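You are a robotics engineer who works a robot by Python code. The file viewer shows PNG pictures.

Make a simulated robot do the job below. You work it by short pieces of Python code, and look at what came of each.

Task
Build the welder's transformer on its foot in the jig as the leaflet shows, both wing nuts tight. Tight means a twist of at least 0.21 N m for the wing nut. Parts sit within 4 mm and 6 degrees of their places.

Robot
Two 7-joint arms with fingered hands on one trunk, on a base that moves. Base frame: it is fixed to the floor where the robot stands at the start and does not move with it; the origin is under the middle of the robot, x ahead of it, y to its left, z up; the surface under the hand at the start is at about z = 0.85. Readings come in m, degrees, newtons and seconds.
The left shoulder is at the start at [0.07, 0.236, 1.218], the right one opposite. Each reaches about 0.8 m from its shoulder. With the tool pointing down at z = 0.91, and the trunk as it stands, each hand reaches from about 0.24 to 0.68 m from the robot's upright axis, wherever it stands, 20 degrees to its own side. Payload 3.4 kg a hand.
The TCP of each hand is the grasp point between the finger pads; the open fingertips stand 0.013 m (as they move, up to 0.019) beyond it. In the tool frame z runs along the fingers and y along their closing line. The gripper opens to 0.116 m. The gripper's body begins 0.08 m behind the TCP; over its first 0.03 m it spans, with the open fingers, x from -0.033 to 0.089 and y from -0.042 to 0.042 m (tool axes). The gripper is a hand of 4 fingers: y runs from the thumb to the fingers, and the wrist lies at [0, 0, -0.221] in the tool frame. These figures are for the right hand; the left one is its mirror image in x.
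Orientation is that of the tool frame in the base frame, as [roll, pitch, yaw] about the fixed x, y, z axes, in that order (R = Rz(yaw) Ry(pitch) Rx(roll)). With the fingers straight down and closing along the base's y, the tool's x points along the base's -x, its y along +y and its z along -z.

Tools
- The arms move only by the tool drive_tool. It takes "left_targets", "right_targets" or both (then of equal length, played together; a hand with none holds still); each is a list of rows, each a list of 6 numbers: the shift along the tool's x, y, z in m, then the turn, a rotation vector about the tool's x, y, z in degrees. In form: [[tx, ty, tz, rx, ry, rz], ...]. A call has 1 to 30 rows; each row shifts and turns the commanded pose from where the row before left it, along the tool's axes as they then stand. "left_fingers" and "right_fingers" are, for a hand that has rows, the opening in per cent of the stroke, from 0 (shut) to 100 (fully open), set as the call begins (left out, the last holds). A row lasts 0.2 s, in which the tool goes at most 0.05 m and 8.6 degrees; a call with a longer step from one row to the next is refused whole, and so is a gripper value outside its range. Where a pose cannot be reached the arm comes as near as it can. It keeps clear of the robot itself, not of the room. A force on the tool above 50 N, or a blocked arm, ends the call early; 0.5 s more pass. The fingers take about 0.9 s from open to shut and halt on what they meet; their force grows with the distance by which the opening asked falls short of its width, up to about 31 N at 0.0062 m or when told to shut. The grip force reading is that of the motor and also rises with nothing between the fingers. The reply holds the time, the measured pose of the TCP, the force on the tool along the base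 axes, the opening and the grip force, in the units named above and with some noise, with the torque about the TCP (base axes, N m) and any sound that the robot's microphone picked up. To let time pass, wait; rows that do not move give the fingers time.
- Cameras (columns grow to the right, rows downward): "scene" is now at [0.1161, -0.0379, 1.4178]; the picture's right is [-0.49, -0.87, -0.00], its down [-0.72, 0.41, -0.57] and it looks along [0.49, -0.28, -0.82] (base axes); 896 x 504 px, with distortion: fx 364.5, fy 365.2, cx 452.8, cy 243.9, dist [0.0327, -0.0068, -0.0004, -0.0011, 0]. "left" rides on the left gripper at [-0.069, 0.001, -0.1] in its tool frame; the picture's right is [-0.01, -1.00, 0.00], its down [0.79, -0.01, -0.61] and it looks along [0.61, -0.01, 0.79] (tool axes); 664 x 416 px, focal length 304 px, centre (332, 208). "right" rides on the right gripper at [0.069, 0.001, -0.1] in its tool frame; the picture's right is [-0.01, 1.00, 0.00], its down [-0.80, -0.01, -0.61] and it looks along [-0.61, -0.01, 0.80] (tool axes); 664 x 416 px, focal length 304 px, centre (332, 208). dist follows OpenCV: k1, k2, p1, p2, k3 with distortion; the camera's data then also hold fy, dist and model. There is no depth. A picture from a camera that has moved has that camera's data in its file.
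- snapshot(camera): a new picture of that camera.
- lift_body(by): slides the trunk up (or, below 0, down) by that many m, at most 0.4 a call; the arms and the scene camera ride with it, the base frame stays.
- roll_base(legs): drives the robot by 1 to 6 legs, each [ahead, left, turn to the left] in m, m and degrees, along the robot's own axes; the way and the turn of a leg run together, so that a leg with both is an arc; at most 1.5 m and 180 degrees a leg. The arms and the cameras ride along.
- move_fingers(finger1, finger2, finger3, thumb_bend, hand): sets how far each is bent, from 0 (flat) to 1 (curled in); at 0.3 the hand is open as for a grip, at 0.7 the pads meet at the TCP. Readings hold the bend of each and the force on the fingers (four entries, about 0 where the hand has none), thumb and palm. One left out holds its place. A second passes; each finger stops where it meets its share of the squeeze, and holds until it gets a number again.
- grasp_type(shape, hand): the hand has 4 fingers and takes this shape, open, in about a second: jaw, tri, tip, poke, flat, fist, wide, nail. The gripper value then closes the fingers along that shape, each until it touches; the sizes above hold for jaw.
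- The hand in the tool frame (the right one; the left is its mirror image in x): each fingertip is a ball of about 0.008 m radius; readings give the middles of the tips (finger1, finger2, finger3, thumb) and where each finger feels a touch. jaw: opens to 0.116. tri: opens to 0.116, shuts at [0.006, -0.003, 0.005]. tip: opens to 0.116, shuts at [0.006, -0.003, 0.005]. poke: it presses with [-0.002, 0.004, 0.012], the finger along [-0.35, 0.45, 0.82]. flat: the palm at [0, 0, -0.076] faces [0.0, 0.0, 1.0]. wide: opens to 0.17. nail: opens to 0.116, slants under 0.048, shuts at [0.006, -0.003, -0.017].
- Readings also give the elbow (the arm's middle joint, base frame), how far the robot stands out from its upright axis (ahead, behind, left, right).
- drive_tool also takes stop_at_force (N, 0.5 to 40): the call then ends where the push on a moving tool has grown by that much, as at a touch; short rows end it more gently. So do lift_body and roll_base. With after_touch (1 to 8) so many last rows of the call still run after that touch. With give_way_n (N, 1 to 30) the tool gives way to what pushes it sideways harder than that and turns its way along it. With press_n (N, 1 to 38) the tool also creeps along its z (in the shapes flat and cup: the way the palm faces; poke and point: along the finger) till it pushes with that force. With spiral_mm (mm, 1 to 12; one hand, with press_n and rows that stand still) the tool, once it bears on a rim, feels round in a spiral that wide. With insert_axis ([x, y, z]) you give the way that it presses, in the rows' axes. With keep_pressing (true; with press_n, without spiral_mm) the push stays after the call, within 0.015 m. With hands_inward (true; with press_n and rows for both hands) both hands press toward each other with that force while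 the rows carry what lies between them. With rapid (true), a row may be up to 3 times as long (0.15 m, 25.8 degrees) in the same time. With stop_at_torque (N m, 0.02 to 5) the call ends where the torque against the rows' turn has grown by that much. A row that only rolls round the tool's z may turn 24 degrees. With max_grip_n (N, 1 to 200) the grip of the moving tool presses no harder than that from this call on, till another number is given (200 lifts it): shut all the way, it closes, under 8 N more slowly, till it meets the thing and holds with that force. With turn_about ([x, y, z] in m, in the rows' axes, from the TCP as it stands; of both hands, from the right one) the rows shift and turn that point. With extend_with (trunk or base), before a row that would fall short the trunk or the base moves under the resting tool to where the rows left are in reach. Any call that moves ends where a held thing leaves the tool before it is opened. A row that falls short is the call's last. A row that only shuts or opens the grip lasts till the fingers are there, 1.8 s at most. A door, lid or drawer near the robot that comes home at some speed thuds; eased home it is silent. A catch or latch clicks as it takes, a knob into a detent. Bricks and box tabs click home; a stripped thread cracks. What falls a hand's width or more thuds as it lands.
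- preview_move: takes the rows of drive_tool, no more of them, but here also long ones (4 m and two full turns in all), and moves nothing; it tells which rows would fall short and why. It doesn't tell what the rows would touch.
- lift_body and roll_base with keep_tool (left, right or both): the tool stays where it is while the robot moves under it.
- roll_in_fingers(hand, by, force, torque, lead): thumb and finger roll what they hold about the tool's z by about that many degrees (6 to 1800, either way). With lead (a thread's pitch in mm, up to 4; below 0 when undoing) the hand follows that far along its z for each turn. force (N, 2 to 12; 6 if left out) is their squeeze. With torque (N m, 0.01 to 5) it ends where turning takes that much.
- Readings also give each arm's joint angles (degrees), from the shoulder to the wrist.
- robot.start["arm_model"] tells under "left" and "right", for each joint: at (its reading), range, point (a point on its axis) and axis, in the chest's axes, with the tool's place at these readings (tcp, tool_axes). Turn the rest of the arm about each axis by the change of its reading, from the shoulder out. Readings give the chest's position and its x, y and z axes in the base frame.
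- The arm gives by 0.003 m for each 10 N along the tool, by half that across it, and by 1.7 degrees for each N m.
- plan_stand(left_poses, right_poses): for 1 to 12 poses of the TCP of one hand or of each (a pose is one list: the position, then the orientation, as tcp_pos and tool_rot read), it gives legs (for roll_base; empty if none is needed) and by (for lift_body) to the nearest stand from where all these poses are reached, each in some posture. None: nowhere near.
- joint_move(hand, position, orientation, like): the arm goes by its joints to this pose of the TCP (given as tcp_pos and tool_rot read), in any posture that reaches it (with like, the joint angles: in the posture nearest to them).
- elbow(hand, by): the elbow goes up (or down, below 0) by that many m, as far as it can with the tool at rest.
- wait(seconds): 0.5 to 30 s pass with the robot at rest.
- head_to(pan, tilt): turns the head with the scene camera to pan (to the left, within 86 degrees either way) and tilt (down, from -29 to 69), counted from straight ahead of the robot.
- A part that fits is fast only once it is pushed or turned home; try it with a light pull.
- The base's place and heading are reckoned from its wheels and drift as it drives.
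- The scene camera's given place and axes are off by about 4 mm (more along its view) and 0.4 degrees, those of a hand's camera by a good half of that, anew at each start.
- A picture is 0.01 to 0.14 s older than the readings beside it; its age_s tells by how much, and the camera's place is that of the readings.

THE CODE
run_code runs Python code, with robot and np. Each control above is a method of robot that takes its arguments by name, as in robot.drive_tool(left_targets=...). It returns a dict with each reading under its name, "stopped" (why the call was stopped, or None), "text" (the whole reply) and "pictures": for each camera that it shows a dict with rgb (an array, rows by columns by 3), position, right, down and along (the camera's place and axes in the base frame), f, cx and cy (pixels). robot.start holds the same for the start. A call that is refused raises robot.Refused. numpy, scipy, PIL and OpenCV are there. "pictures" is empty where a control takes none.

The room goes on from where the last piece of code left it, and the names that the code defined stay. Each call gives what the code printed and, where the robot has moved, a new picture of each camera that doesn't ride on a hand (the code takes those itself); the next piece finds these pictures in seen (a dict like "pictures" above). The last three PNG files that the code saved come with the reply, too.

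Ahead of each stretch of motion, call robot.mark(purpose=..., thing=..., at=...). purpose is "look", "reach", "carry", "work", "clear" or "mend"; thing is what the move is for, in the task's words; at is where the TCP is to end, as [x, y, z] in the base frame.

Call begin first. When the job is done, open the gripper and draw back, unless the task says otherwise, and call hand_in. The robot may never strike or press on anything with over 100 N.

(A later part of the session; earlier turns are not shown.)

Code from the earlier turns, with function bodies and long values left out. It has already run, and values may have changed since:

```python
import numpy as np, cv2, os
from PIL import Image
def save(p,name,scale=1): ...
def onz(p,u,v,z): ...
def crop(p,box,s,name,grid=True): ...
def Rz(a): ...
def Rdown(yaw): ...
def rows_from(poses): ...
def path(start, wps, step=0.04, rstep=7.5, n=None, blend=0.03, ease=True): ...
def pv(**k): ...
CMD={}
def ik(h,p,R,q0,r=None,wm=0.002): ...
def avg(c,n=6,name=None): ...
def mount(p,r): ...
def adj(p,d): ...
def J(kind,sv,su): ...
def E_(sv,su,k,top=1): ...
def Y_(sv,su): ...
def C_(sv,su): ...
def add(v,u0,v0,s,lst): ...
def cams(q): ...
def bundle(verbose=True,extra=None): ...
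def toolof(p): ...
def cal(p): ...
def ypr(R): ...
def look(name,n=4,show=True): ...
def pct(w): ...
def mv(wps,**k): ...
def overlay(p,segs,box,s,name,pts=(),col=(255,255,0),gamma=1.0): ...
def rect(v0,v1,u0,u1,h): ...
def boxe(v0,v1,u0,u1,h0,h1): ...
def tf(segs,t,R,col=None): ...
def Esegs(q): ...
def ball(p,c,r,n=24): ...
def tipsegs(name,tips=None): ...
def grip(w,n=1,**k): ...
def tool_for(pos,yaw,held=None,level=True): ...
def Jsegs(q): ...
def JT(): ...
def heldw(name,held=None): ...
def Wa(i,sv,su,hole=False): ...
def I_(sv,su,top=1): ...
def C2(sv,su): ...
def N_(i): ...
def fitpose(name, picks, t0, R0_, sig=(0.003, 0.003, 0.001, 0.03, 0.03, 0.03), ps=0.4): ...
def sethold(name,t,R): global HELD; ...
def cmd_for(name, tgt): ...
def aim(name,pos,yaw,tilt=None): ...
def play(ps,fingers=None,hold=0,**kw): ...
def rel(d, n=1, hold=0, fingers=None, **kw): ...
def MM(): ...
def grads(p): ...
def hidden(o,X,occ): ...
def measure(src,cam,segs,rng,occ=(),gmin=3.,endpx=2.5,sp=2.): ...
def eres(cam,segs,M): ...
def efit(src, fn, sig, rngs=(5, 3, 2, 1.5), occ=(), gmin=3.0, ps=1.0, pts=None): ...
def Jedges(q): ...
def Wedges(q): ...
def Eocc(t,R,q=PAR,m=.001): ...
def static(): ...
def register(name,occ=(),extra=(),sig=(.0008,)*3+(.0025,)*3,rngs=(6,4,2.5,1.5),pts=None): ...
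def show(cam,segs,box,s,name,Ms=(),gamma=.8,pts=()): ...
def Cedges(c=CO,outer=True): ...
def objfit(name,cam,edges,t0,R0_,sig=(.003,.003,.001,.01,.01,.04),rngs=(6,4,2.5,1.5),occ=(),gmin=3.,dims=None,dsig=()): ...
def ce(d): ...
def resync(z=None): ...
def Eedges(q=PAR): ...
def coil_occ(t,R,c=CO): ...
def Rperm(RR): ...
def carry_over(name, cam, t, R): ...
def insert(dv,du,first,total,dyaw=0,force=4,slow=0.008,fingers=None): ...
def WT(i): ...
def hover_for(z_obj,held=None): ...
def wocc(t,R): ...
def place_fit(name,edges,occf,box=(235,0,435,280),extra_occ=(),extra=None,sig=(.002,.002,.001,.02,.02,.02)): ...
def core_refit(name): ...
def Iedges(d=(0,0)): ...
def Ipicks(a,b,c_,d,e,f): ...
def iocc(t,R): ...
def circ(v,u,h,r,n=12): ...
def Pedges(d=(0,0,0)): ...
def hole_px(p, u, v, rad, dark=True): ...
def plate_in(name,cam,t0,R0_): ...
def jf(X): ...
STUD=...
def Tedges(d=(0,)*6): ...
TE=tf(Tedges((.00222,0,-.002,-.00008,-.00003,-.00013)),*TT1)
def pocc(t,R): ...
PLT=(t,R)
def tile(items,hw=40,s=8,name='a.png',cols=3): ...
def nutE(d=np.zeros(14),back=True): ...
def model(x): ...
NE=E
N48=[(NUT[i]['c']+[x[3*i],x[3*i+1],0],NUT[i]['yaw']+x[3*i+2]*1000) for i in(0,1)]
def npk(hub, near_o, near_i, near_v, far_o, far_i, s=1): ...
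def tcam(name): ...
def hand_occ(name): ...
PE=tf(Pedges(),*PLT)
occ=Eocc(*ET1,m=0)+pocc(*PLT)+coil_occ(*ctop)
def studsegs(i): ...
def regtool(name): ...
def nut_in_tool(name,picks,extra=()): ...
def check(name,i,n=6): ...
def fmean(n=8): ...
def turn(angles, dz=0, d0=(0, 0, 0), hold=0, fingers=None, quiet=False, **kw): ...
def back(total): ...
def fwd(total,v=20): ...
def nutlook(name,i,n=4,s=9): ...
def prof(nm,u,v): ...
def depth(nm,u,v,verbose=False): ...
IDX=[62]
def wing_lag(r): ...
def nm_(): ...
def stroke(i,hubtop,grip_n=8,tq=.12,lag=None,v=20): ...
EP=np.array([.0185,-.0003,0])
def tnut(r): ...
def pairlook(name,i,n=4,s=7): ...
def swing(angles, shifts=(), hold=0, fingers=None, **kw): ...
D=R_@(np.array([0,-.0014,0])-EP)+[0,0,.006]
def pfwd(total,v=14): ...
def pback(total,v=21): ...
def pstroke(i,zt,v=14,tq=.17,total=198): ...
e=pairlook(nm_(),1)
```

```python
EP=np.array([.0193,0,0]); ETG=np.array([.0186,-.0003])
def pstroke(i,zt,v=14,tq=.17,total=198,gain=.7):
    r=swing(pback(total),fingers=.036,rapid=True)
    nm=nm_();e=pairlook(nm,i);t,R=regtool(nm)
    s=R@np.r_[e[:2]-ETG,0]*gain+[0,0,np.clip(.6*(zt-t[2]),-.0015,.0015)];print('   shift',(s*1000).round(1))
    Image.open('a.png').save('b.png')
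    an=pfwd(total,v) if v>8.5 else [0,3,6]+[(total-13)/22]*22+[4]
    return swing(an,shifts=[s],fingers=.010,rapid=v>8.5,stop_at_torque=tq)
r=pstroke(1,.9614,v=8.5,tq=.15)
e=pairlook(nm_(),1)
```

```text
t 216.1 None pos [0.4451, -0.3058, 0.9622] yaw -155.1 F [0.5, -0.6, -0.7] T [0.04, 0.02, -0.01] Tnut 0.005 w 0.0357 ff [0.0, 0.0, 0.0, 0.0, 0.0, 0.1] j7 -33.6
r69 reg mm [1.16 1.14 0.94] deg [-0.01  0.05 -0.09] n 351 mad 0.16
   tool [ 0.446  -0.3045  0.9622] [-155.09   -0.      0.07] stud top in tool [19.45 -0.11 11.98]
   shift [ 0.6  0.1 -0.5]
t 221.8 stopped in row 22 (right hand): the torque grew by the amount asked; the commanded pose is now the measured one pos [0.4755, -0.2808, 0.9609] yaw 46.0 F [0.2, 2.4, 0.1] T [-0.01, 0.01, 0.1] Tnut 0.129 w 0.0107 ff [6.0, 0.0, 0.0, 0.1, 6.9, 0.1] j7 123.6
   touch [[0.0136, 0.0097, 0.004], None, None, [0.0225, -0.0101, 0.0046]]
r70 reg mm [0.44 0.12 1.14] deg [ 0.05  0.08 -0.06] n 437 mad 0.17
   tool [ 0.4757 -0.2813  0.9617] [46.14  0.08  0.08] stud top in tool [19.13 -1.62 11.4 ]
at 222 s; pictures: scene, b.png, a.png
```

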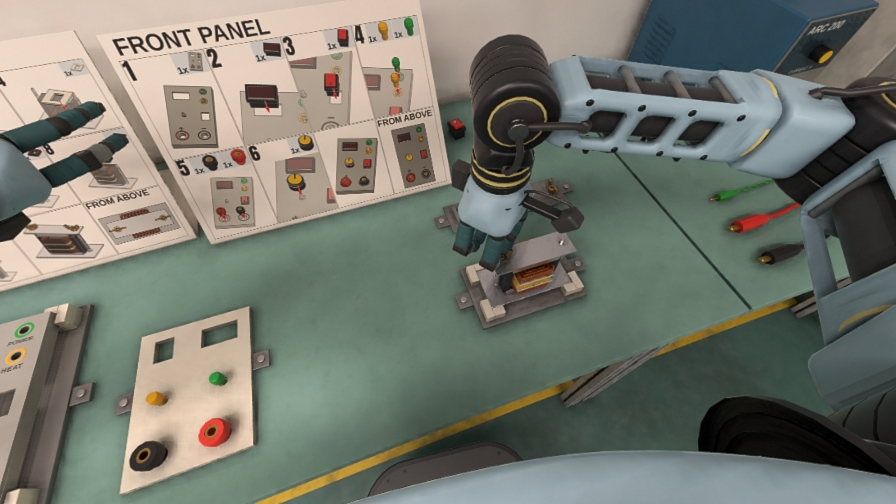

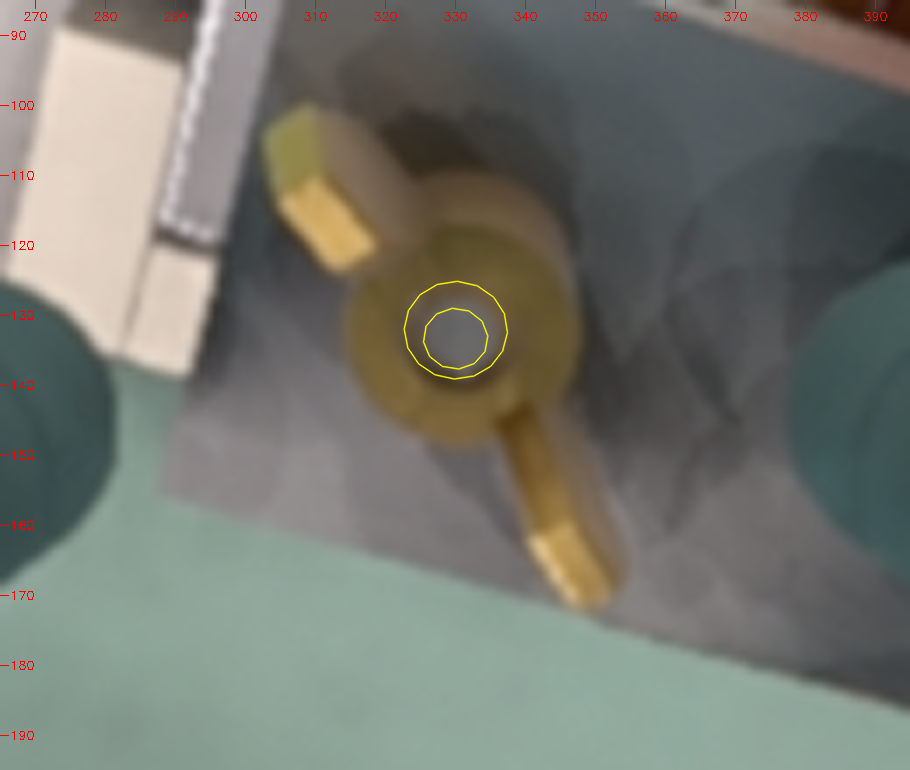

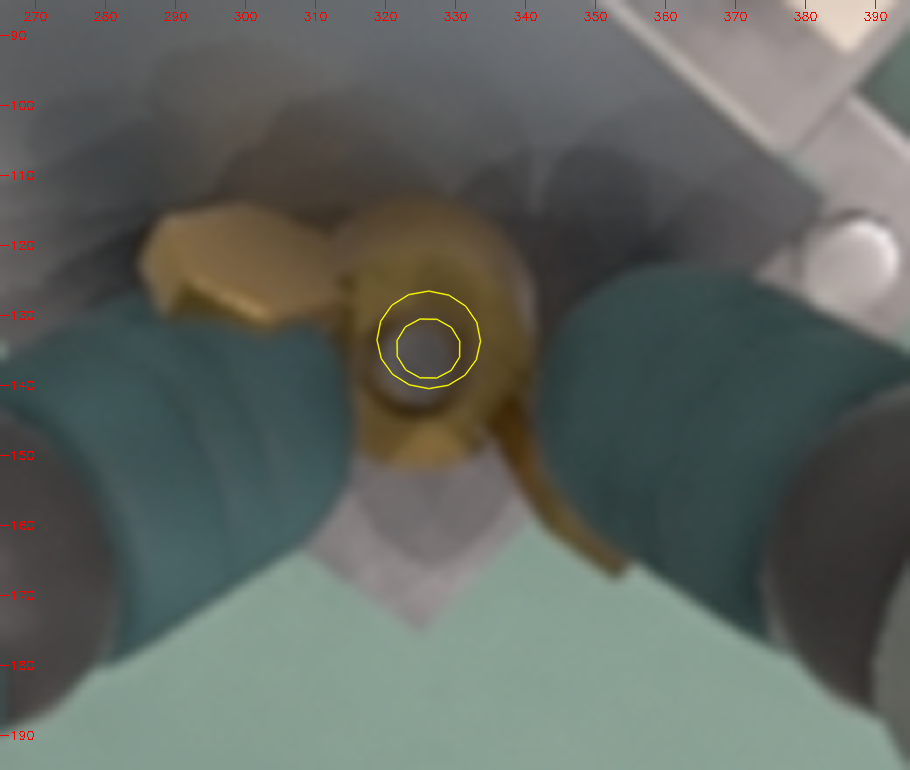

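```python
def platechk(nm,box=(0,0,664,416),s=2):
    cam=register(nm,occ=occ,extra=TE)
    tP,RP,M,sg=objfit(nm,cam,Pedges(),*PLT,sig=(.002,.002,.001,.02,.01,.03),rngs=(4,2.5,1.5))
    show(cam,static()+PE+studsegs(0)+studsegs(1),box,s,'a.png',Ms=[M]);return tP,RP
platechk('r70'); print(r['text'])
```

```text
r70 reg mm [ 0.11 -0.03  0.78] deg [-0.06  0.04 -0.06] n 202 mad 0.14
obj [ 0.4682 -0.3404  0.9435] yaw 6.09 lean [-0.08  0.81] | shift [-0.4   0.15  0.23] [-1.18 -0.11 -0.68] dims [] sd [0.14 0.3  0.43] [0.5  0.53 0.2 ] n 239 mad 0.1
t: 221.8
left_tcp_pos: [0.6367, 0.1921, 1.0888]
left_tool_rot: [-179.4, 72.8, -172.8]
left_wrist_force: [-0.1, -0.3, 0.8]
left_wrist_torque: [0.0, -0.02, 0.02]
left_grip_width: 0.116
left_grip_force: 0.0
left_shape: jaw
left_bend: [0.3, 0.3, 0.3, 0.3]
left_finger forces: [0.0, 0.0, 0.0, 0.1, 0.1, 0.1]
left_fingertips: [[-0.0195, 0.0656, 0.0048], [0.0185, 0.0669, 0.0056], [0.0193, -0.0666, 0.0054], [-0.0184, -0.0664, 0.005]]
left_joint angles: [91.7, 96.8, -93.3, 137.2, -159.3, 49.2, -13.9]
left_elbow: [0.1734, 0.3448, 1.1602]
right_tcp_pos: [0.4755, -0.2808, 0.9609]
right_tool_rot: [-179.9, 0.2, -134.0]
right_wrist_force: [0.2, 2.4, 0.1]
right_wrist_torque: [-0.01, 0.01, 0.1]
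right_grip_width: 0.0107
right_grip_force: 6.9
right_shape: tip
right_bend: [0.67, 0.71, 0.71, 0.66]
right_finger forces: [6.0, 0.0, 0.0, 0.1, 6.9, 0.1]
right_fingertips: [[0.0192, 0.0124, 0.0037], [-0.018, 0.0064, 0.0019], [-0.0192, -0.006, 0.0021], [0.0182, -0.0132, 0.004]]
right_touch: [[0.0136, 0.0097, 0.004], -, -, [0.0225, -0.0101, 0.0046]]
right_joint angles: [82.6, 43.6, -78.3, 124.1, -91.0, 98.2, 123.6]
right_elbow: [0.3907, -0.5757, 1.1379]
right joints allow a turn about the tool's z of: [50.0, -290.0]
trunk travel left (down, up): [-0.668, 0.272]
robot x, y, heading: [0.1043, -0.1698, -0.3]
stands out: [0.557, 0.263, 0.577, 0.469]
chest position: [0.1093, -0.1664, 1.1615]
chest axes: [[1.0, -0.0046, -0.0021], [0.0046, 1.0, -0.001], [0.0021, 0.0009, 1.0]]
head pan, tilt: [-12.0, 55.9]
stopped in row 22 (right hand): the torque grew by the amount asked; the commanded pose is now the measured one
at 222 s; pictures: a.png
```

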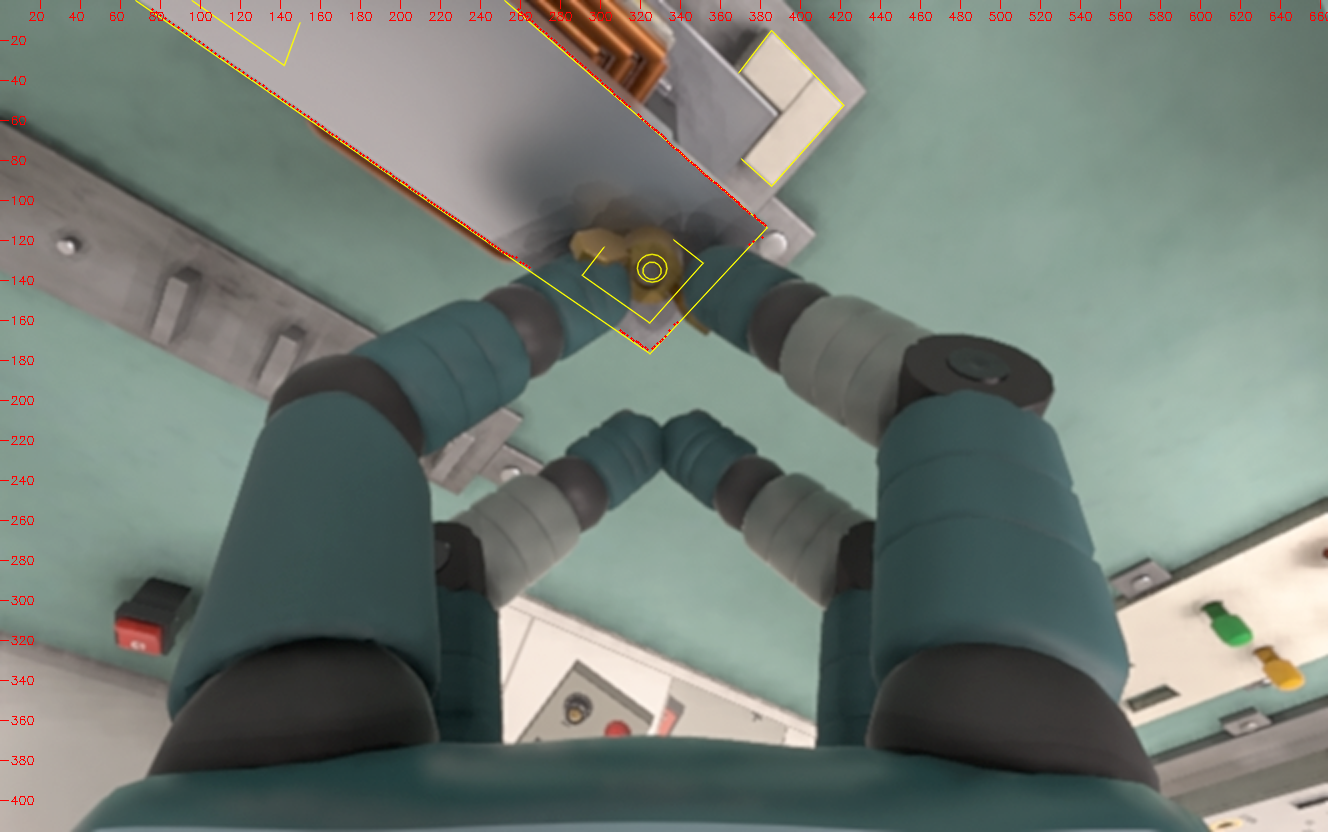

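```python
r=swing([2.5]*14,stop_at_torque=.19)
print([l for l in r['text'].split('\n') if 'mean' in l]); print(r['right_fingertips'])
e=pairlook(nm_(),1)
```

```text
t 226.0 None pos [0.4823, -0.2925, 0.9612] yaw 11.7 F [2.1, 0.7, 1.2] T [-0.01, 0.05, 0.21] Tnut 0.215 w 0.0091 ff [9.7, 0.0, 0.0, 0.0, 12.0, 0.1] j7 155.7
   touch [[0.0146, 0.0107, 0.0051], None, None, [0.0213, -0.0111, 0.0049]]
[]
[[0.0192, 0.0144, 0.0051], [-0.019, 0.0074, 0.0021], [-0.0193, -0.0075, 0.0021], [0.0172, -0.0126, 0.0045]]
r71 reg mm [-0.16  1.51 -1.13] deg [-0.06 -0.02 -0.09] n 440 mad 0.26
   tool [ 0.4817 -0.2909  0.961 ] [11.78  0.25  0.29] stud top in tool [18.88 -1.58 10.69]
at 226 s; pictures: scene, a.png
```

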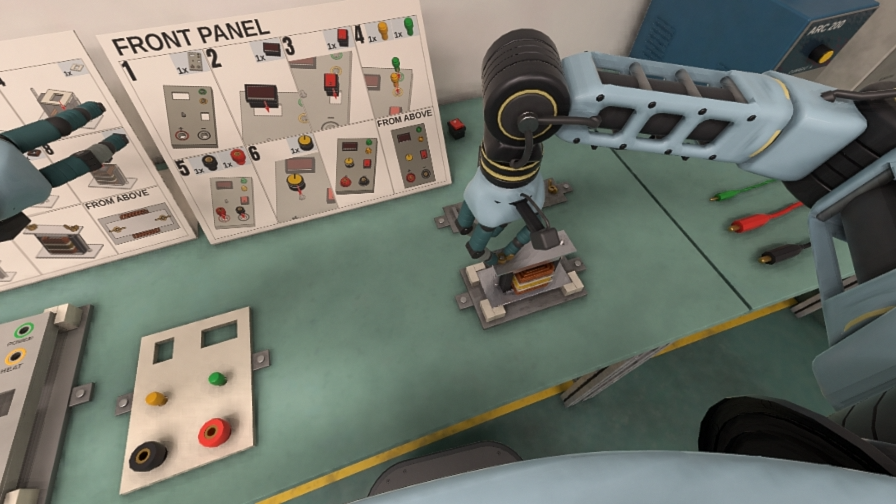

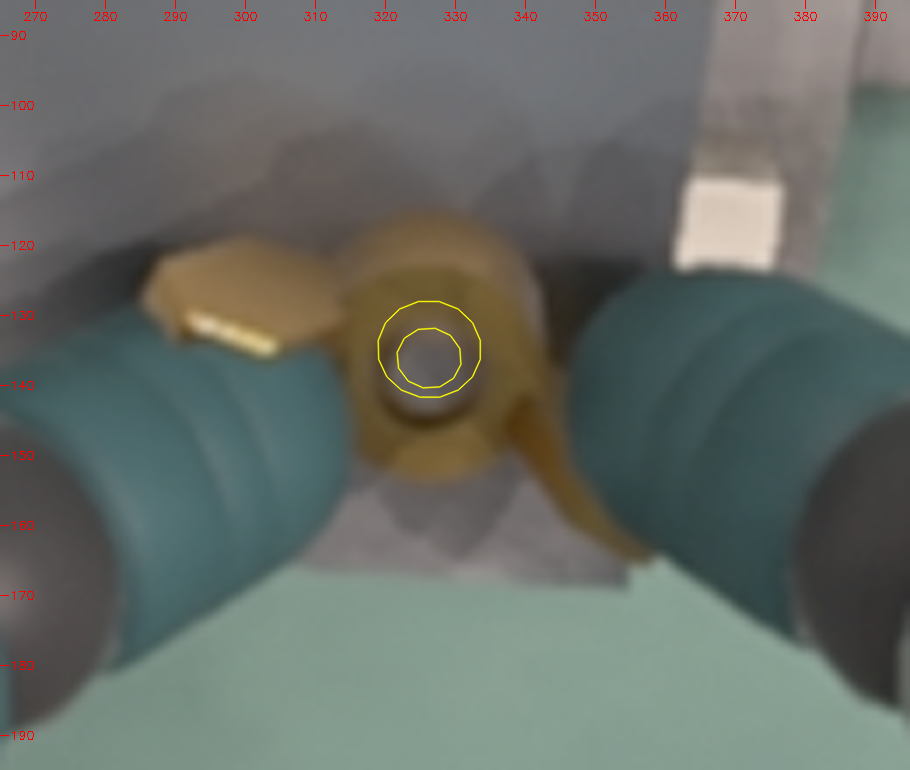

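```python
platechk('r71',(60,0,420,250),3)
platechk('r68',(60,0,420,250),3);Image.open('a.png').save('b.png')
platechk('r71',(60,0,420,250),3)
tile([('r68',135,128),('r71',160,108)],hw=70,s=5,name='c.png',cols=2)
```

```text
r71 reg mm [-0.37  0.74 -0.46] deg [-0.08  0.09  0.07] n 150 mad 0.14
obj [ 0.4686 -0.3405  0.9428] yaw 6.22 lean [0.12 0.95] | shift [-0.05 -0.08 -0.45] [-1.3   0.11 -0.55] dims [] sd [0.08 0.13 0.23] [0.29 0.23 0.1 ] n 301 mad 0.15
r68 reg mm [-0.81  1.92  0.32] deg [-0.08  0.2   0.11] n 197 mad 0.14
obj [ 0.4693 -0.3404  0.9428] yaw 6.58 lean [0.19 0.26] | shift [ 0.66 -0.05 -0.47] [-0.61  0.11 -0.19] dims [] sd [0.1  0.13 0.3 ] [0.34 0.27 0.12] n 259 mad 0.18
r71 reg mm [-0.37  0.74 -0.46] deg [-0.08  0.09  0.07] n 150 mad 0.14
obj [ 0.4686 -0.3405  0.9428] yaw 6.22 lean [0.12 0.95] | shift [-0.05 -0.08 -0.45] [-1.3   0.11 -0.55] dims [] sd [0.08 0.13 0.23] [0.29 0.23 0.1 ] n 301 mad 0.15
at 226 s; pictures: b.png, a.png, c.png
```

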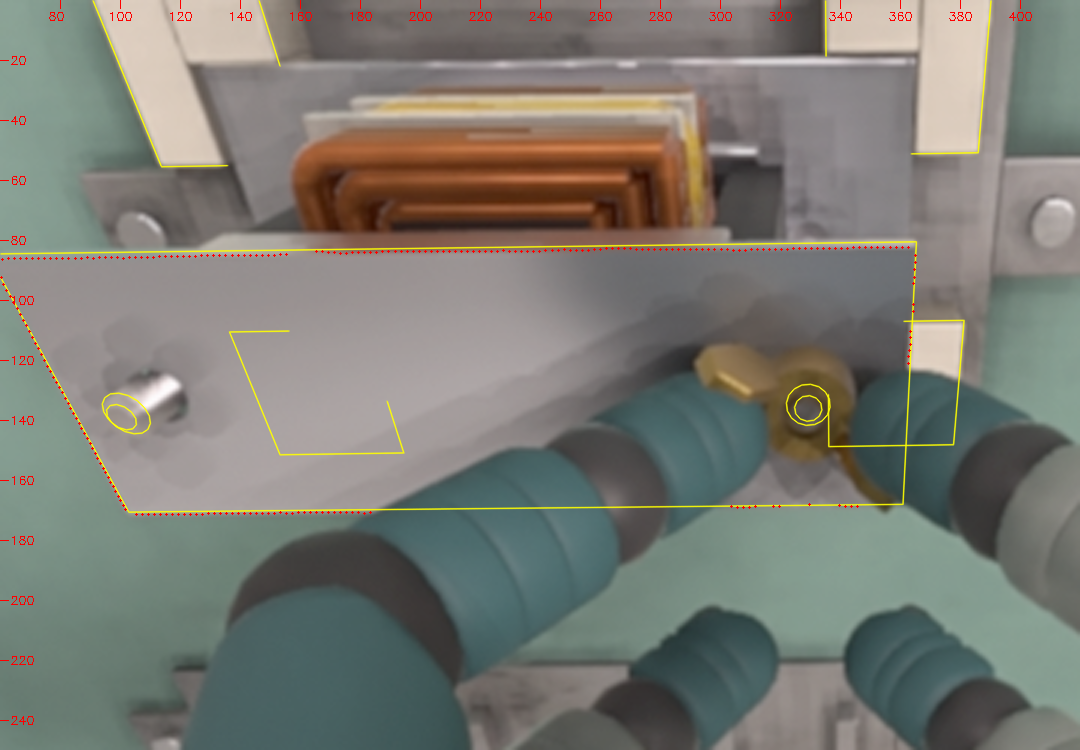

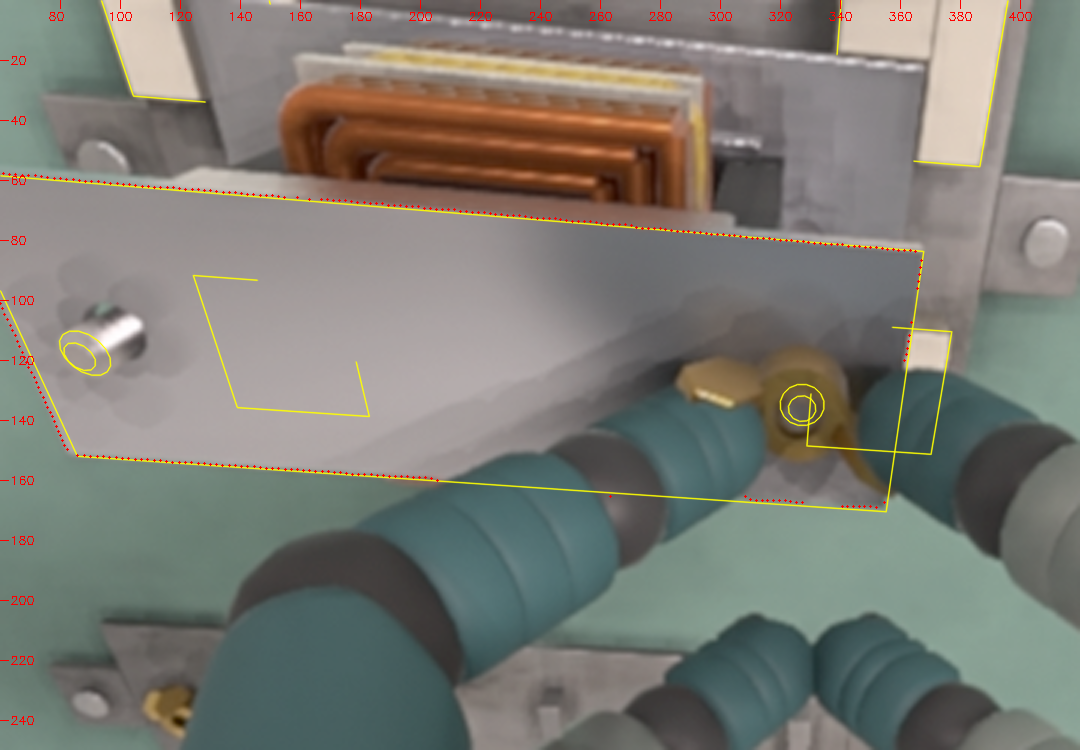

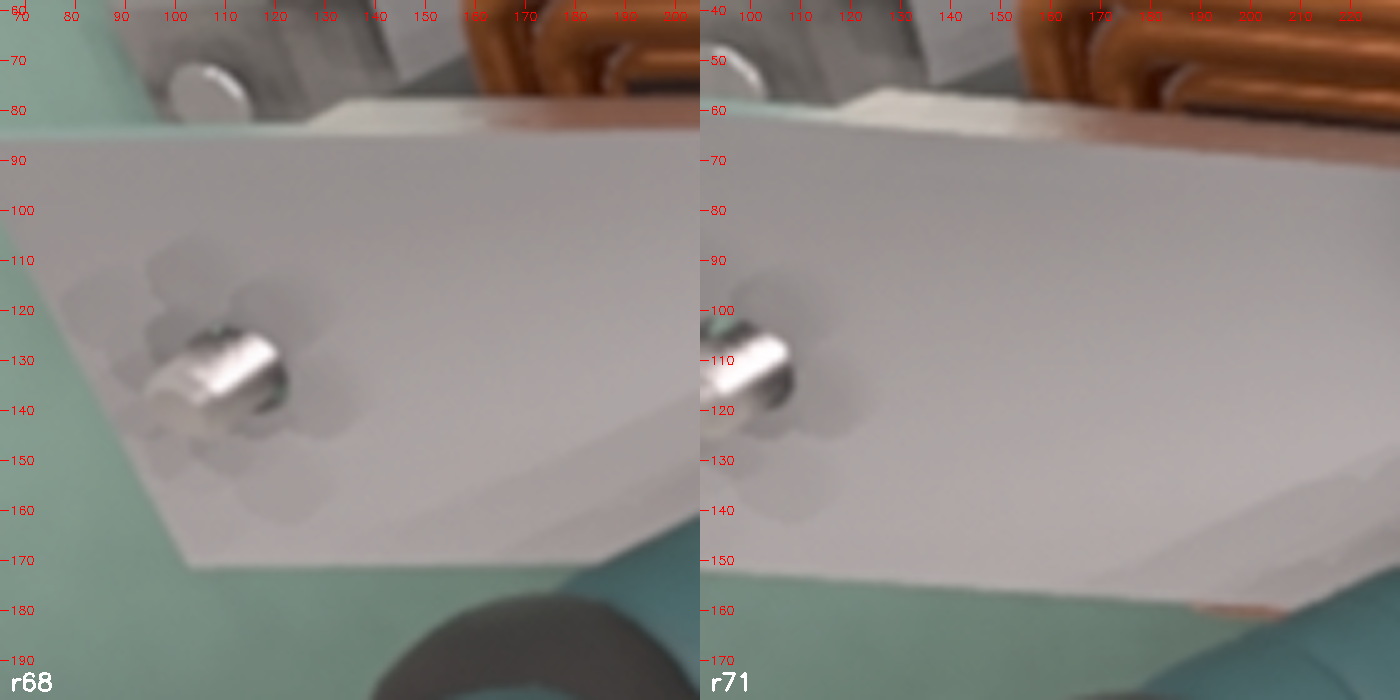

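```python
tN,RN=regtool('r71'); c=CMD['right']; off=(tN-c[0]); print('offset',(off*1000).round(1),ypr(c[1]),ypr(RN))
y0=ypr(c[1])[0]; A=c[0]+c[1]@EP
def about(yaw,dz): return (A-Rdown(yaw)@EP+[0,0,dz],Rdown(yaw))
n2=N48[1][0]-np.array([.0008,0,0])-off*[.5,.5,0]
wps=[about(y0+16,0),about(y0+45,.024),(np.array([.555,-.36,.978]),Rdown(100)),(np.r_[n2[:2]+[-.012,.012],.915],Rdown(172)),(np.r_[n2[:2],.892],Rdown(187)),(np.r_[n2[:2],.880],Rdown(187))]
ps=path(c,wps,step=.02,rstep=8.3,blend=.012)
rw=rows_from(ps);print(len(rw),pv(right_targets=rw),max(np.linalg.norm(r_[3:]) for r_ in rw))
for q in ps: print(q[0].round(3),round(ypr(q[1])[0]),(q[0]+q[1]@EP).round(3))
```

```text
offset [ 1.2  2.  -6.8] [11.  0.  0.] [11.72  0.23  0.48]
24 every row is in reach 8.207900844150904
[ 0.48  -0.293  0.969] 11 [ 0.461 -0.297  0.969]
[ 0.48  -0.292  0.969] 15 [ 0.461 -0.297  0.969]
[ 0.479 -0.29   0.969] 22 [ 0.461 -0.297  0.969]
[ 0.478 -0.288  0.971] 30 [ 0.461 -0.297  0.971]
[ 0.476 -0.286  0.978] 38 [ 0.461 -0.297  0.978]
[ 0.474 -0.284  0.984] 46 [ 0.461 -0.297  0.984]
[ 0.474 -0.283  0.99 ] 54 [ 0.462 -0.298  0.99 ]
[ 0.483 -0.292  0.991] 62 [ 0.474 -0.309  0.991]
[ 0.498 -0.305  0.988] 69 [ 0.491 -0.323  0.988]
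[ 0.512 -0.319  0.986] 77 [ 0.507 -0.338  0.986]
[ 0.526 -0.332  0.983] 85 [ 0.524 -0.351  0.983]
[ 0.54  -0.346  0.981] 92 [ 0.541 -0.365  0.981]
[ 0.553 -0.359  0.978] 100 [ 0.557 -0.378  0.978]
[ 0.563 -0.369  0.971] 108 [ 0.569 -0.387  0.971]
[ 0.571 -0.379  0.964] 116 [ 0.579 -0.396  0.964]
[ 0.579 -0.388  0.957] 124 [ 0.59  -0.404  0.957]
[ 0.587 -0.398  0.95 ] 132 [ 0.6   -0.412  0.95 ]
[ 0.595 -0.407  0.942] 141 [ 0.61  -0.42   0.942]
[ 0.603 -0.417  0.935] 149 [ 0.619 -0.427  0.935]
[ 0.611 -0.426  0.928] 157 [ 0.629 -0.434  0.928]
[ 0.619 -0.436  0.921] 165 [ 0.638 -0.441  0.921]
[ 0.627 -0.445  0.912] 173 [ 0.646 -0.447  0.912]
[ 0.633 -0.451  0.9  ] -178 [ 0.653 -0.451  0.9  ]
[ 0.637 -0.456  0.888] -173 [ 0.657 -0.453  0.888]
[ 0.638 -0.456  0.88 ] -173 [ 0.657 -0.453  0.88 ]
at 226 s; pictures: scene
```

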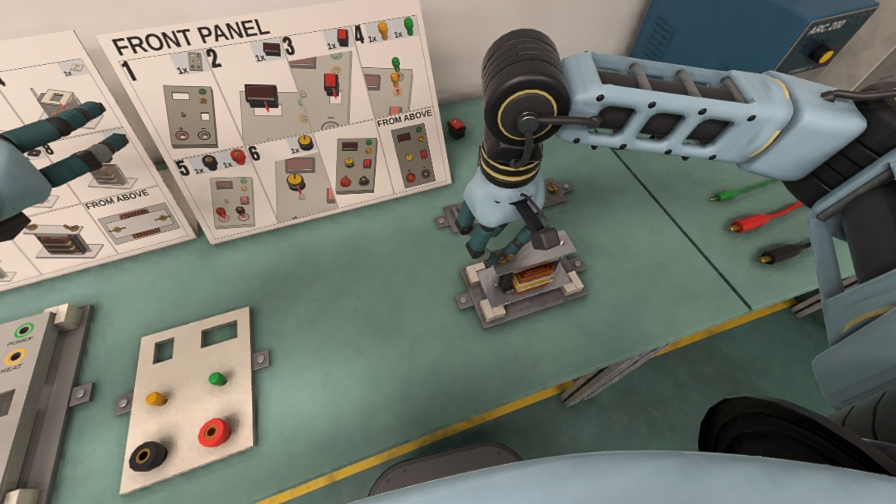

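```python
CMD['right']=(np.array([.4818,-.2916,.9611]),Rdown(11.3)); c=CMD['right']
y0=11.3; A=c[0]+c[1]@EP
n2=N48[1][0]-np.array([.001,-.0003,0])
wps=[about(y0+16,0),about(y0+45,.026),(np.array([.555,-.36,.978]),Rdown(100)),(np.r_[n2[:2]+[-.012,.012],.917],Rdown(172)),(np.r_[n2[:2],.896],Rdown(187)),(np.r_[n2[:2],.881],Rdown(187))]
ps=path(c,wps,step=.02,rstep=8.3,blend=.012)
rw=rows_from(ps);print(len(rw),max(np.linalg.norm(r_[3:]) for r_ in rw))
robot.mark(purpose='reach',thing='wing nut',at=[float(N48[1][0][0]),float(N48[1][0][1]),.8705])
r=play(ps,fingers=.014,hold=1)
p=look(nm_(),6); nm='r%d'%(IDX[0]-1)
show(cal(nm),tf(NE,N48[1][0],Rz(N48[1][1])),(280,110,380,240),8,'a.png',gamma=1)
show(cal(nm),[],(295,125,365,220),11,'b.png',gamma=.9); save(p,'c.png',2); print(nm)
```

```text
24 8.253806329856442
t 231.4 stopped None
right pos [0.6383, -0.4562, 0.88] rot [-179.9, -0.2, 6.7] F [-0.5, -0.6, 0.6] T [0.01, -0.03, -0.01] w 0.0139 gf 0.0 ff [0.1, 0.0, 0.0, 0.0, 0.0, 0.1] q [76.0, 50.6, -80.5, 84.6, -98.8, 87.4, -63.4]
  >> right joints allow a turn about the tool's z of: [230.0, -100.0]
r72 tool from cam [ 0.6374 -0.4562  0.8805] [-173.39    0.23    0.08]
r72
at 231 s; pictures: scene, a.png, b.png, c.png
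```

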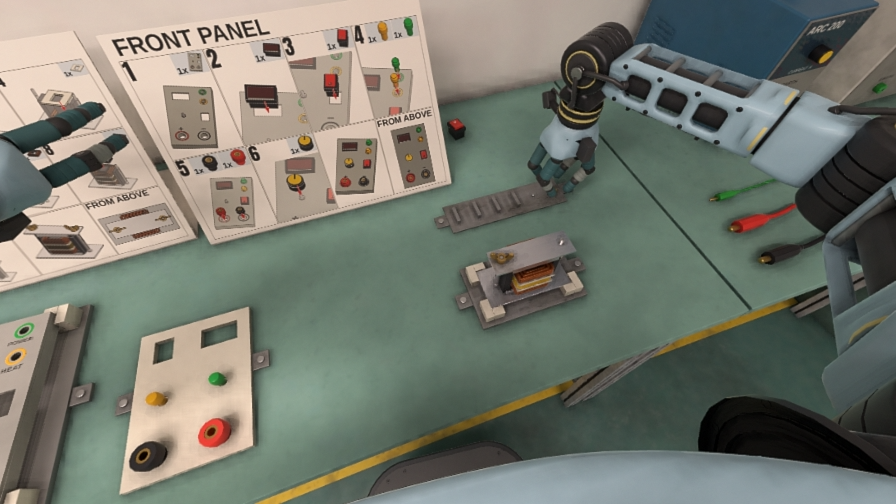

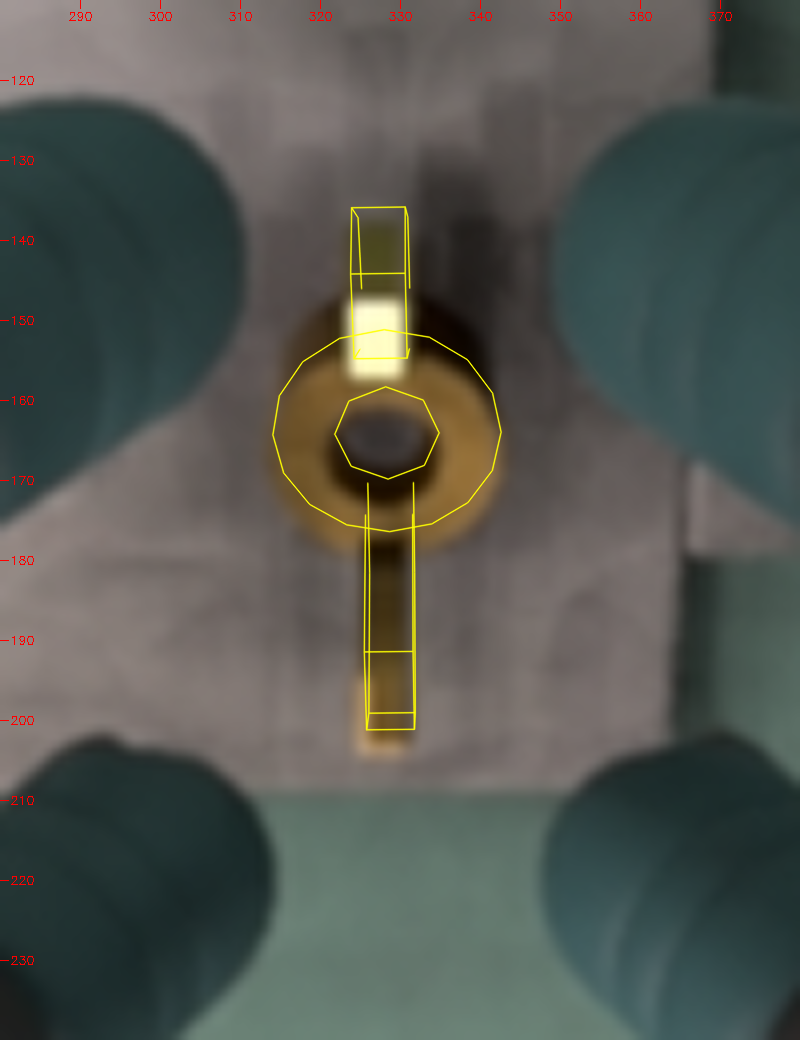

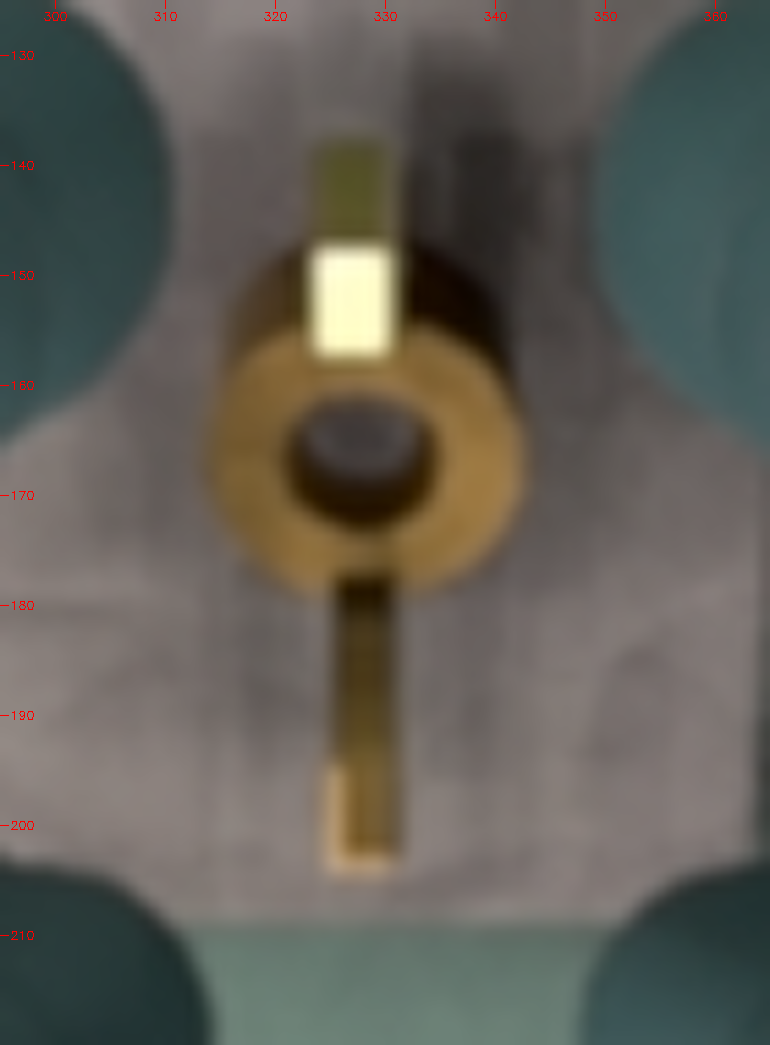

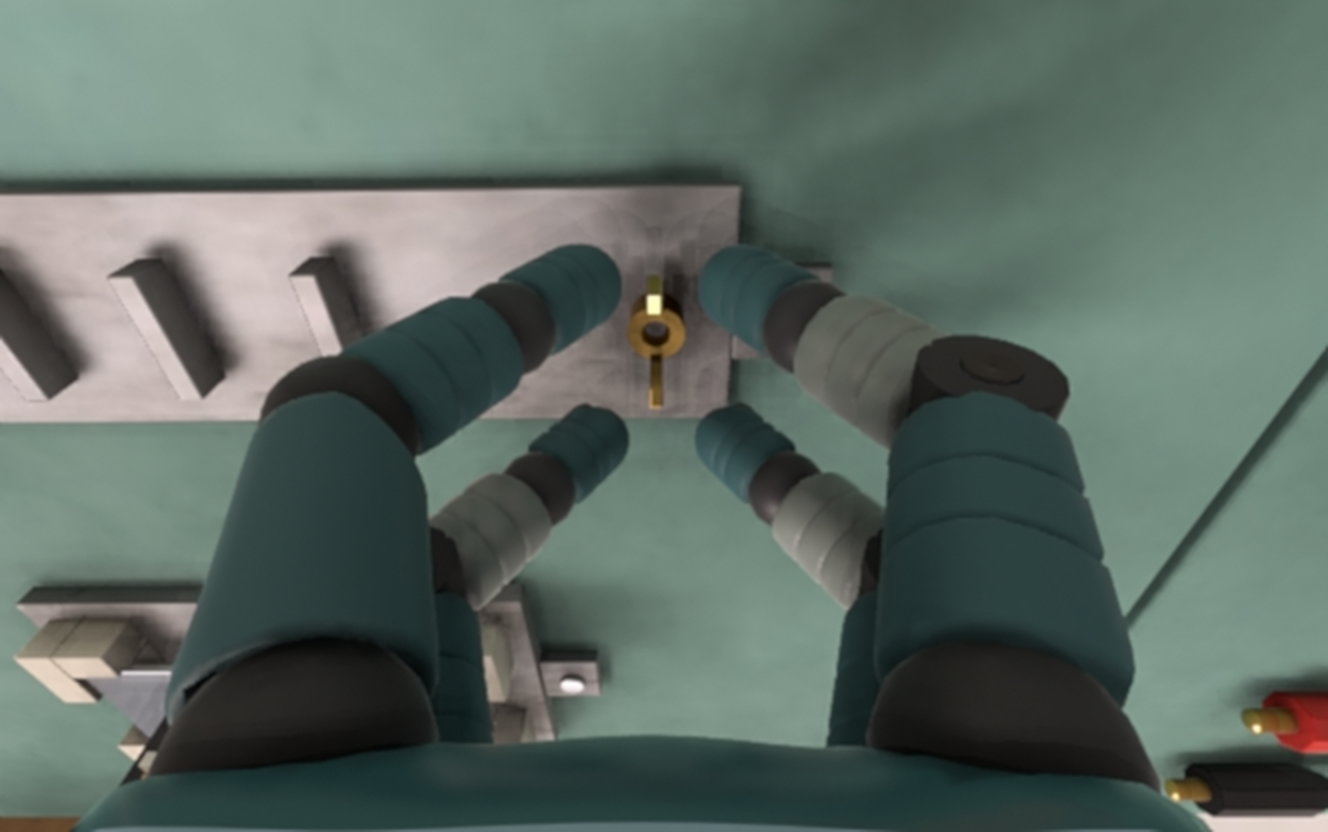

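```python
cam=register('r72',extra=TE,sig=(.002,)*3+(.0015,)*3);t,R=regtool('r72');print(t.round(4),ypr(R))
X=onz(cam,328.1,166.9,.854+.0073);e=R.T@(X-t);print('hub top',X.round(4),'in tool',(e*1000).round(2))
a=onz(cam,327,147.2,.8702);b=onz(cam,328.2,204.3,.8702);print(np.linalg.norm(a-b),(R.T@((a+b)/2-t)*1000).round(2),np.degrees(np.arctan2(*(R.T@(a-b))[[1,0]])))
c=CMD['right']; d=c[1]@np.array([e[0]+.0004,e[1]+.0003,e[2]-.0096]);print((d*1000).round(2))
r=play(path(c,[(c[0]+d,c[1])],n=3,ease=False),fingers=.007,hold=1,stop_at_force=3)
p=look(nm_(),6); nm='r%d'%(IDX[0]-1)
crop(p,(280,110,380,240),8,'a.png'); cam=register(nm,extra=TE,sig=(.002,)*3+(.0015,)*3);print(regtool(nm)[0].round(4))
```

```text
r72 reg mm [ 0.12 -0.06 -1.33] deg [ 0.04 -0.07  0.  ] n 253 mad 0.14
[ 0.6375 -0.4562  0.8792] [-173.43    0.26    0.14]
hub top [ 0.6387 -0.4547  0.8613] in tool [ 1.2  -1.27 17.86]
0.027777602269323243 [ 1.14 -1.35  8.96] -0.02649625819920774
[ 1.47  1.16 -8.26]
t 232.4 stopped None
right pos [0.6382, -0.4543, 0.8727] rot [-179.8, -0.2, 6.7] F [-1.0, 0.4, 0.1] T [0.01, 0.02, -0.03] w 0.0066 gf 0.0 ff [0.0, 0.1, 0.1, 0.0, 0.0, 0.1] q [75.3, 50.1, -80.7, 84.0, -99.2, 86.5, -63.5]
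  >> right joints allow a turn about the tool's z of: [240.0, -100.0]
r73 tool from cam [ 0.6398 -0.4558  0.8722] [-173.46    0.28    0.07]
r73 reg mm [-1.09  0.46 -0.45] deg [-0.01 -0.06  0.03] n 225 mad 0.17
[ 0.6386 -0.4552  0.8717]
at 232 s; pictures: scene, a.png
```

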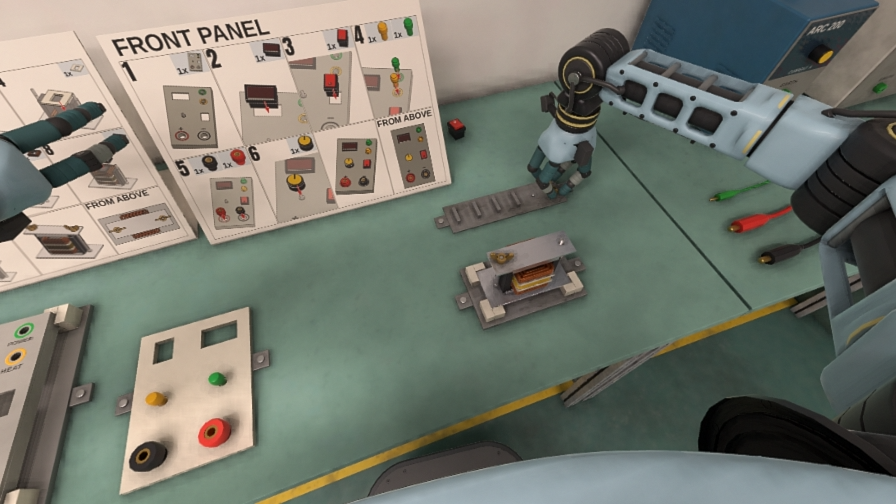

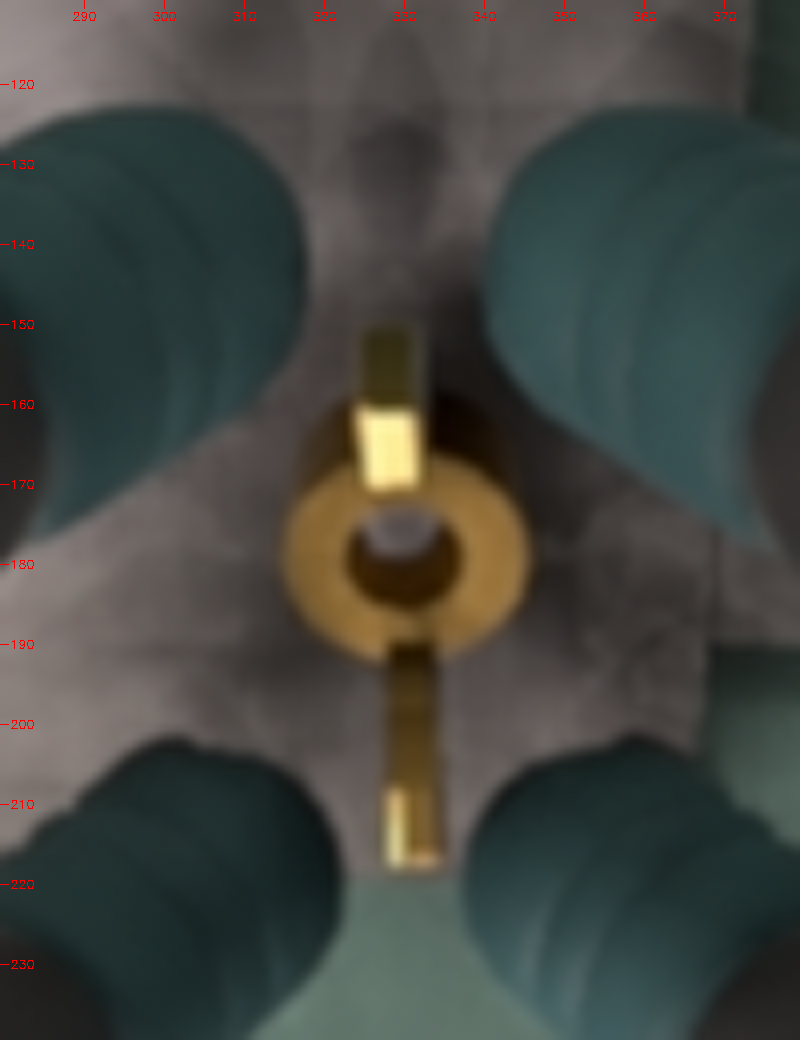

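```python
r=grip(0,3,max_grip_n=7); print(r['right_touch'],r['right_fingertips'])
p=look(nm_(),4); crop(p,(280,110,380,240),8,'a.png')
```

```text
t 233.7 stopped None
right pos [0.6386, -0.4541, 0.8729] rot [-179.9, -0.5, 6.6] F [1.4, 0.5, 0.3] T [-0.03, 0.0, 0.0] w 0.0 gf 7.2 ff [5.7, 5.9, 6.2, 0.0, 5.9, 0.0] q [75.3, 50.2, -80.7, 84.0, -99.3, 86.5, -63.5]
  >> right joints allow a turn about the tool's z of: [240.0, -100.0]
[[0.0164, 0.0011, 0.0046], [-0.0167, 0.0007, 0.0058], [-0.0165, -0.0027, 0.0051], [0.0157, -0.0011, 0.0038]] [[0.0189, 0.0045, 0.0031], [-0.0189, 0.0067, 0.0031], [-0.0188, -0.0069, 0.0039], [0.0192, -0.005, 0.0041]]
r74 tool from cam [ 0.6402 -0.4556  0.8724] [-173.47    0.35    0.07]
at 234 s; pictures: scene, a.png
```

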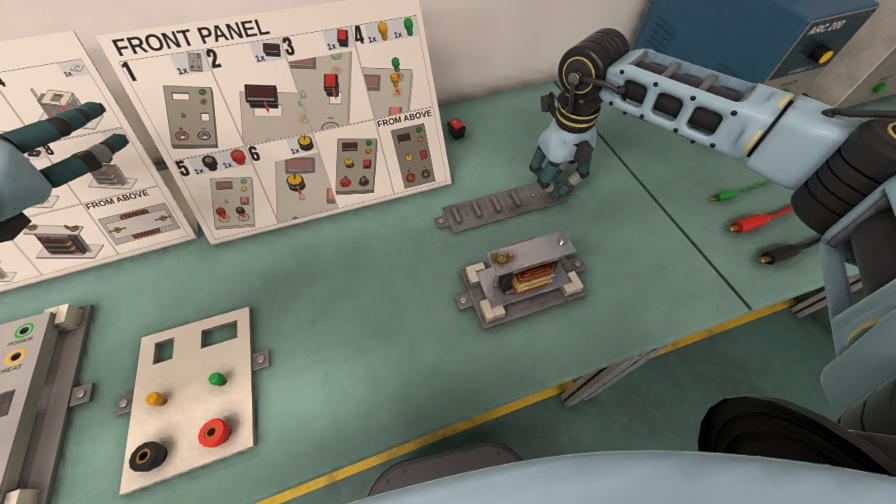

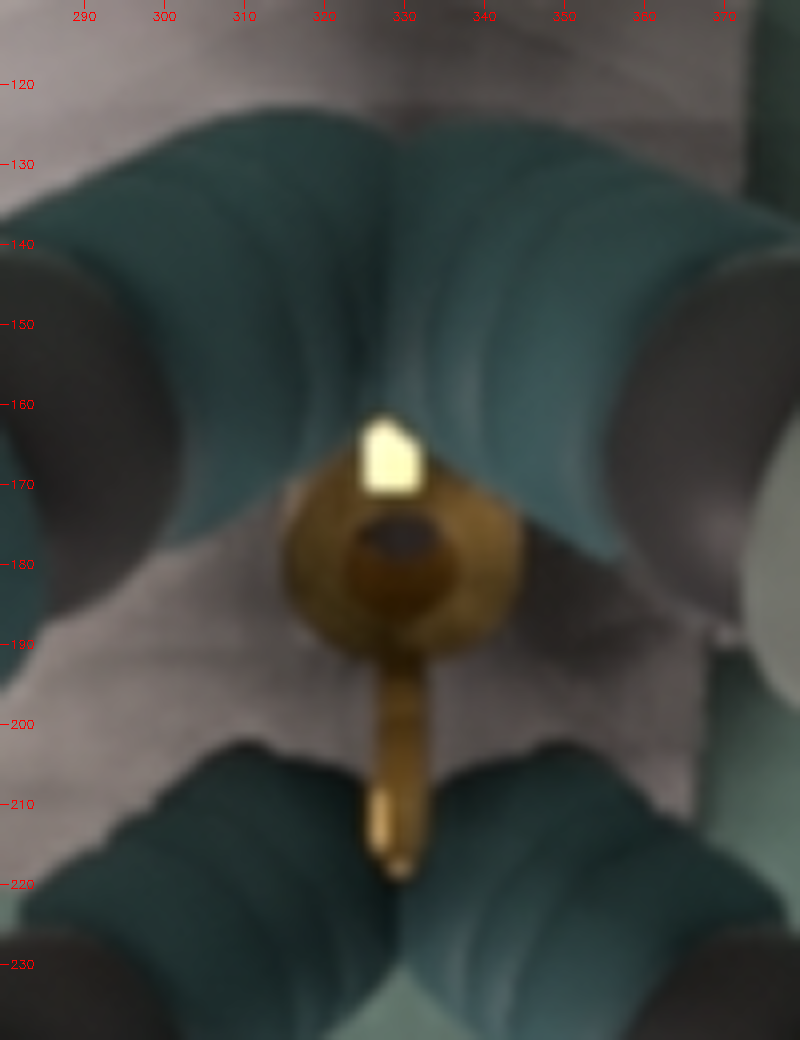

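```python
c=CMD['right']; YW=310.
Rg=Rdown(YW); stp=STUD[0]-Rg[:,0]*.036+[0,0,.0172+.012]
wps=[(c[0]+[0,0,.024],c[1]),(np.array([.57,-.44,.972]),Rdown(258)),(stp,Rg)]
ps=path(c,wps,step=.014,rstep=8.2,blend=.010)
rw=rows_from(ps);t_=pv(right_targets=rw);print(len(rw),t_,max(np.linalg.norm(r_[3:]) for r_ in rw),[q[0].round(4) for q in ps[:4]])
if 'every row' in t_:
    robot.mark(purpose='carry',thing='wing nut',at=[float(STUD[0][0]),float(STUD[0][1]),.965])
    r=play(ps,hold=1); print(r['right_touch'])
    nm=nm_();p=look(nm,6);print(nm)
    cam=register(nm,occ=occ,extra=TE,sig=(.002,)*3+(.0015,)*3)
    show(cam,studsegs(0),(300,50,355,105),14,'b.png')
    crop(p,(300,150,360,225),12,'c.png');show(cam,static()+PE+studsegs(0)+studsegs(1),(0,0,664,416),2,'a.png',Ms=[cam['M']])
```

```text
19 every row is in reach 7.793486041517552 [array([ 0.6396, -0.4534,  0.8727]), array([ 0.6396, -0.4534,  0.8787]), array([ 0.6394, -0.4534,  0.8899]), array([ 0.6357, -0.4526,  0.9006])]
t 238.0 stopped None
right pos [0.4958, -0.4153, 0.9799] rot [179.5, 0.0, 130.0] F [0.3, 1.0, -0.3] T [0.0, 0.01, 0.01] w 0.0 gf 7.1 ff [0.0, 6.3, 6.2, 0.1, 5.4, 0.0] q [82.5, 68.5, -74.3, 124.7, -87.5, 98.2, -164.3]
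  >> right joints allow a turn about the tool's z of: [330.0, 0.0]
[None, [-0.0166, 0.0009, 0.0051], [-0.0161, -0.0024, 0.0055], [0.0159, -0.0013, 0.0037]]
r75 tool from cam [ 0.4963 -0.4167  0.9799] [-49.92   0.39   0.28]
r75
r75 reg mm [-0.81  1.98 -0.89] deg [-0.    0.03  0.07] n 364 mad 0.1
at 238 s; pictures: scene, b.png, c.png, a.png
```

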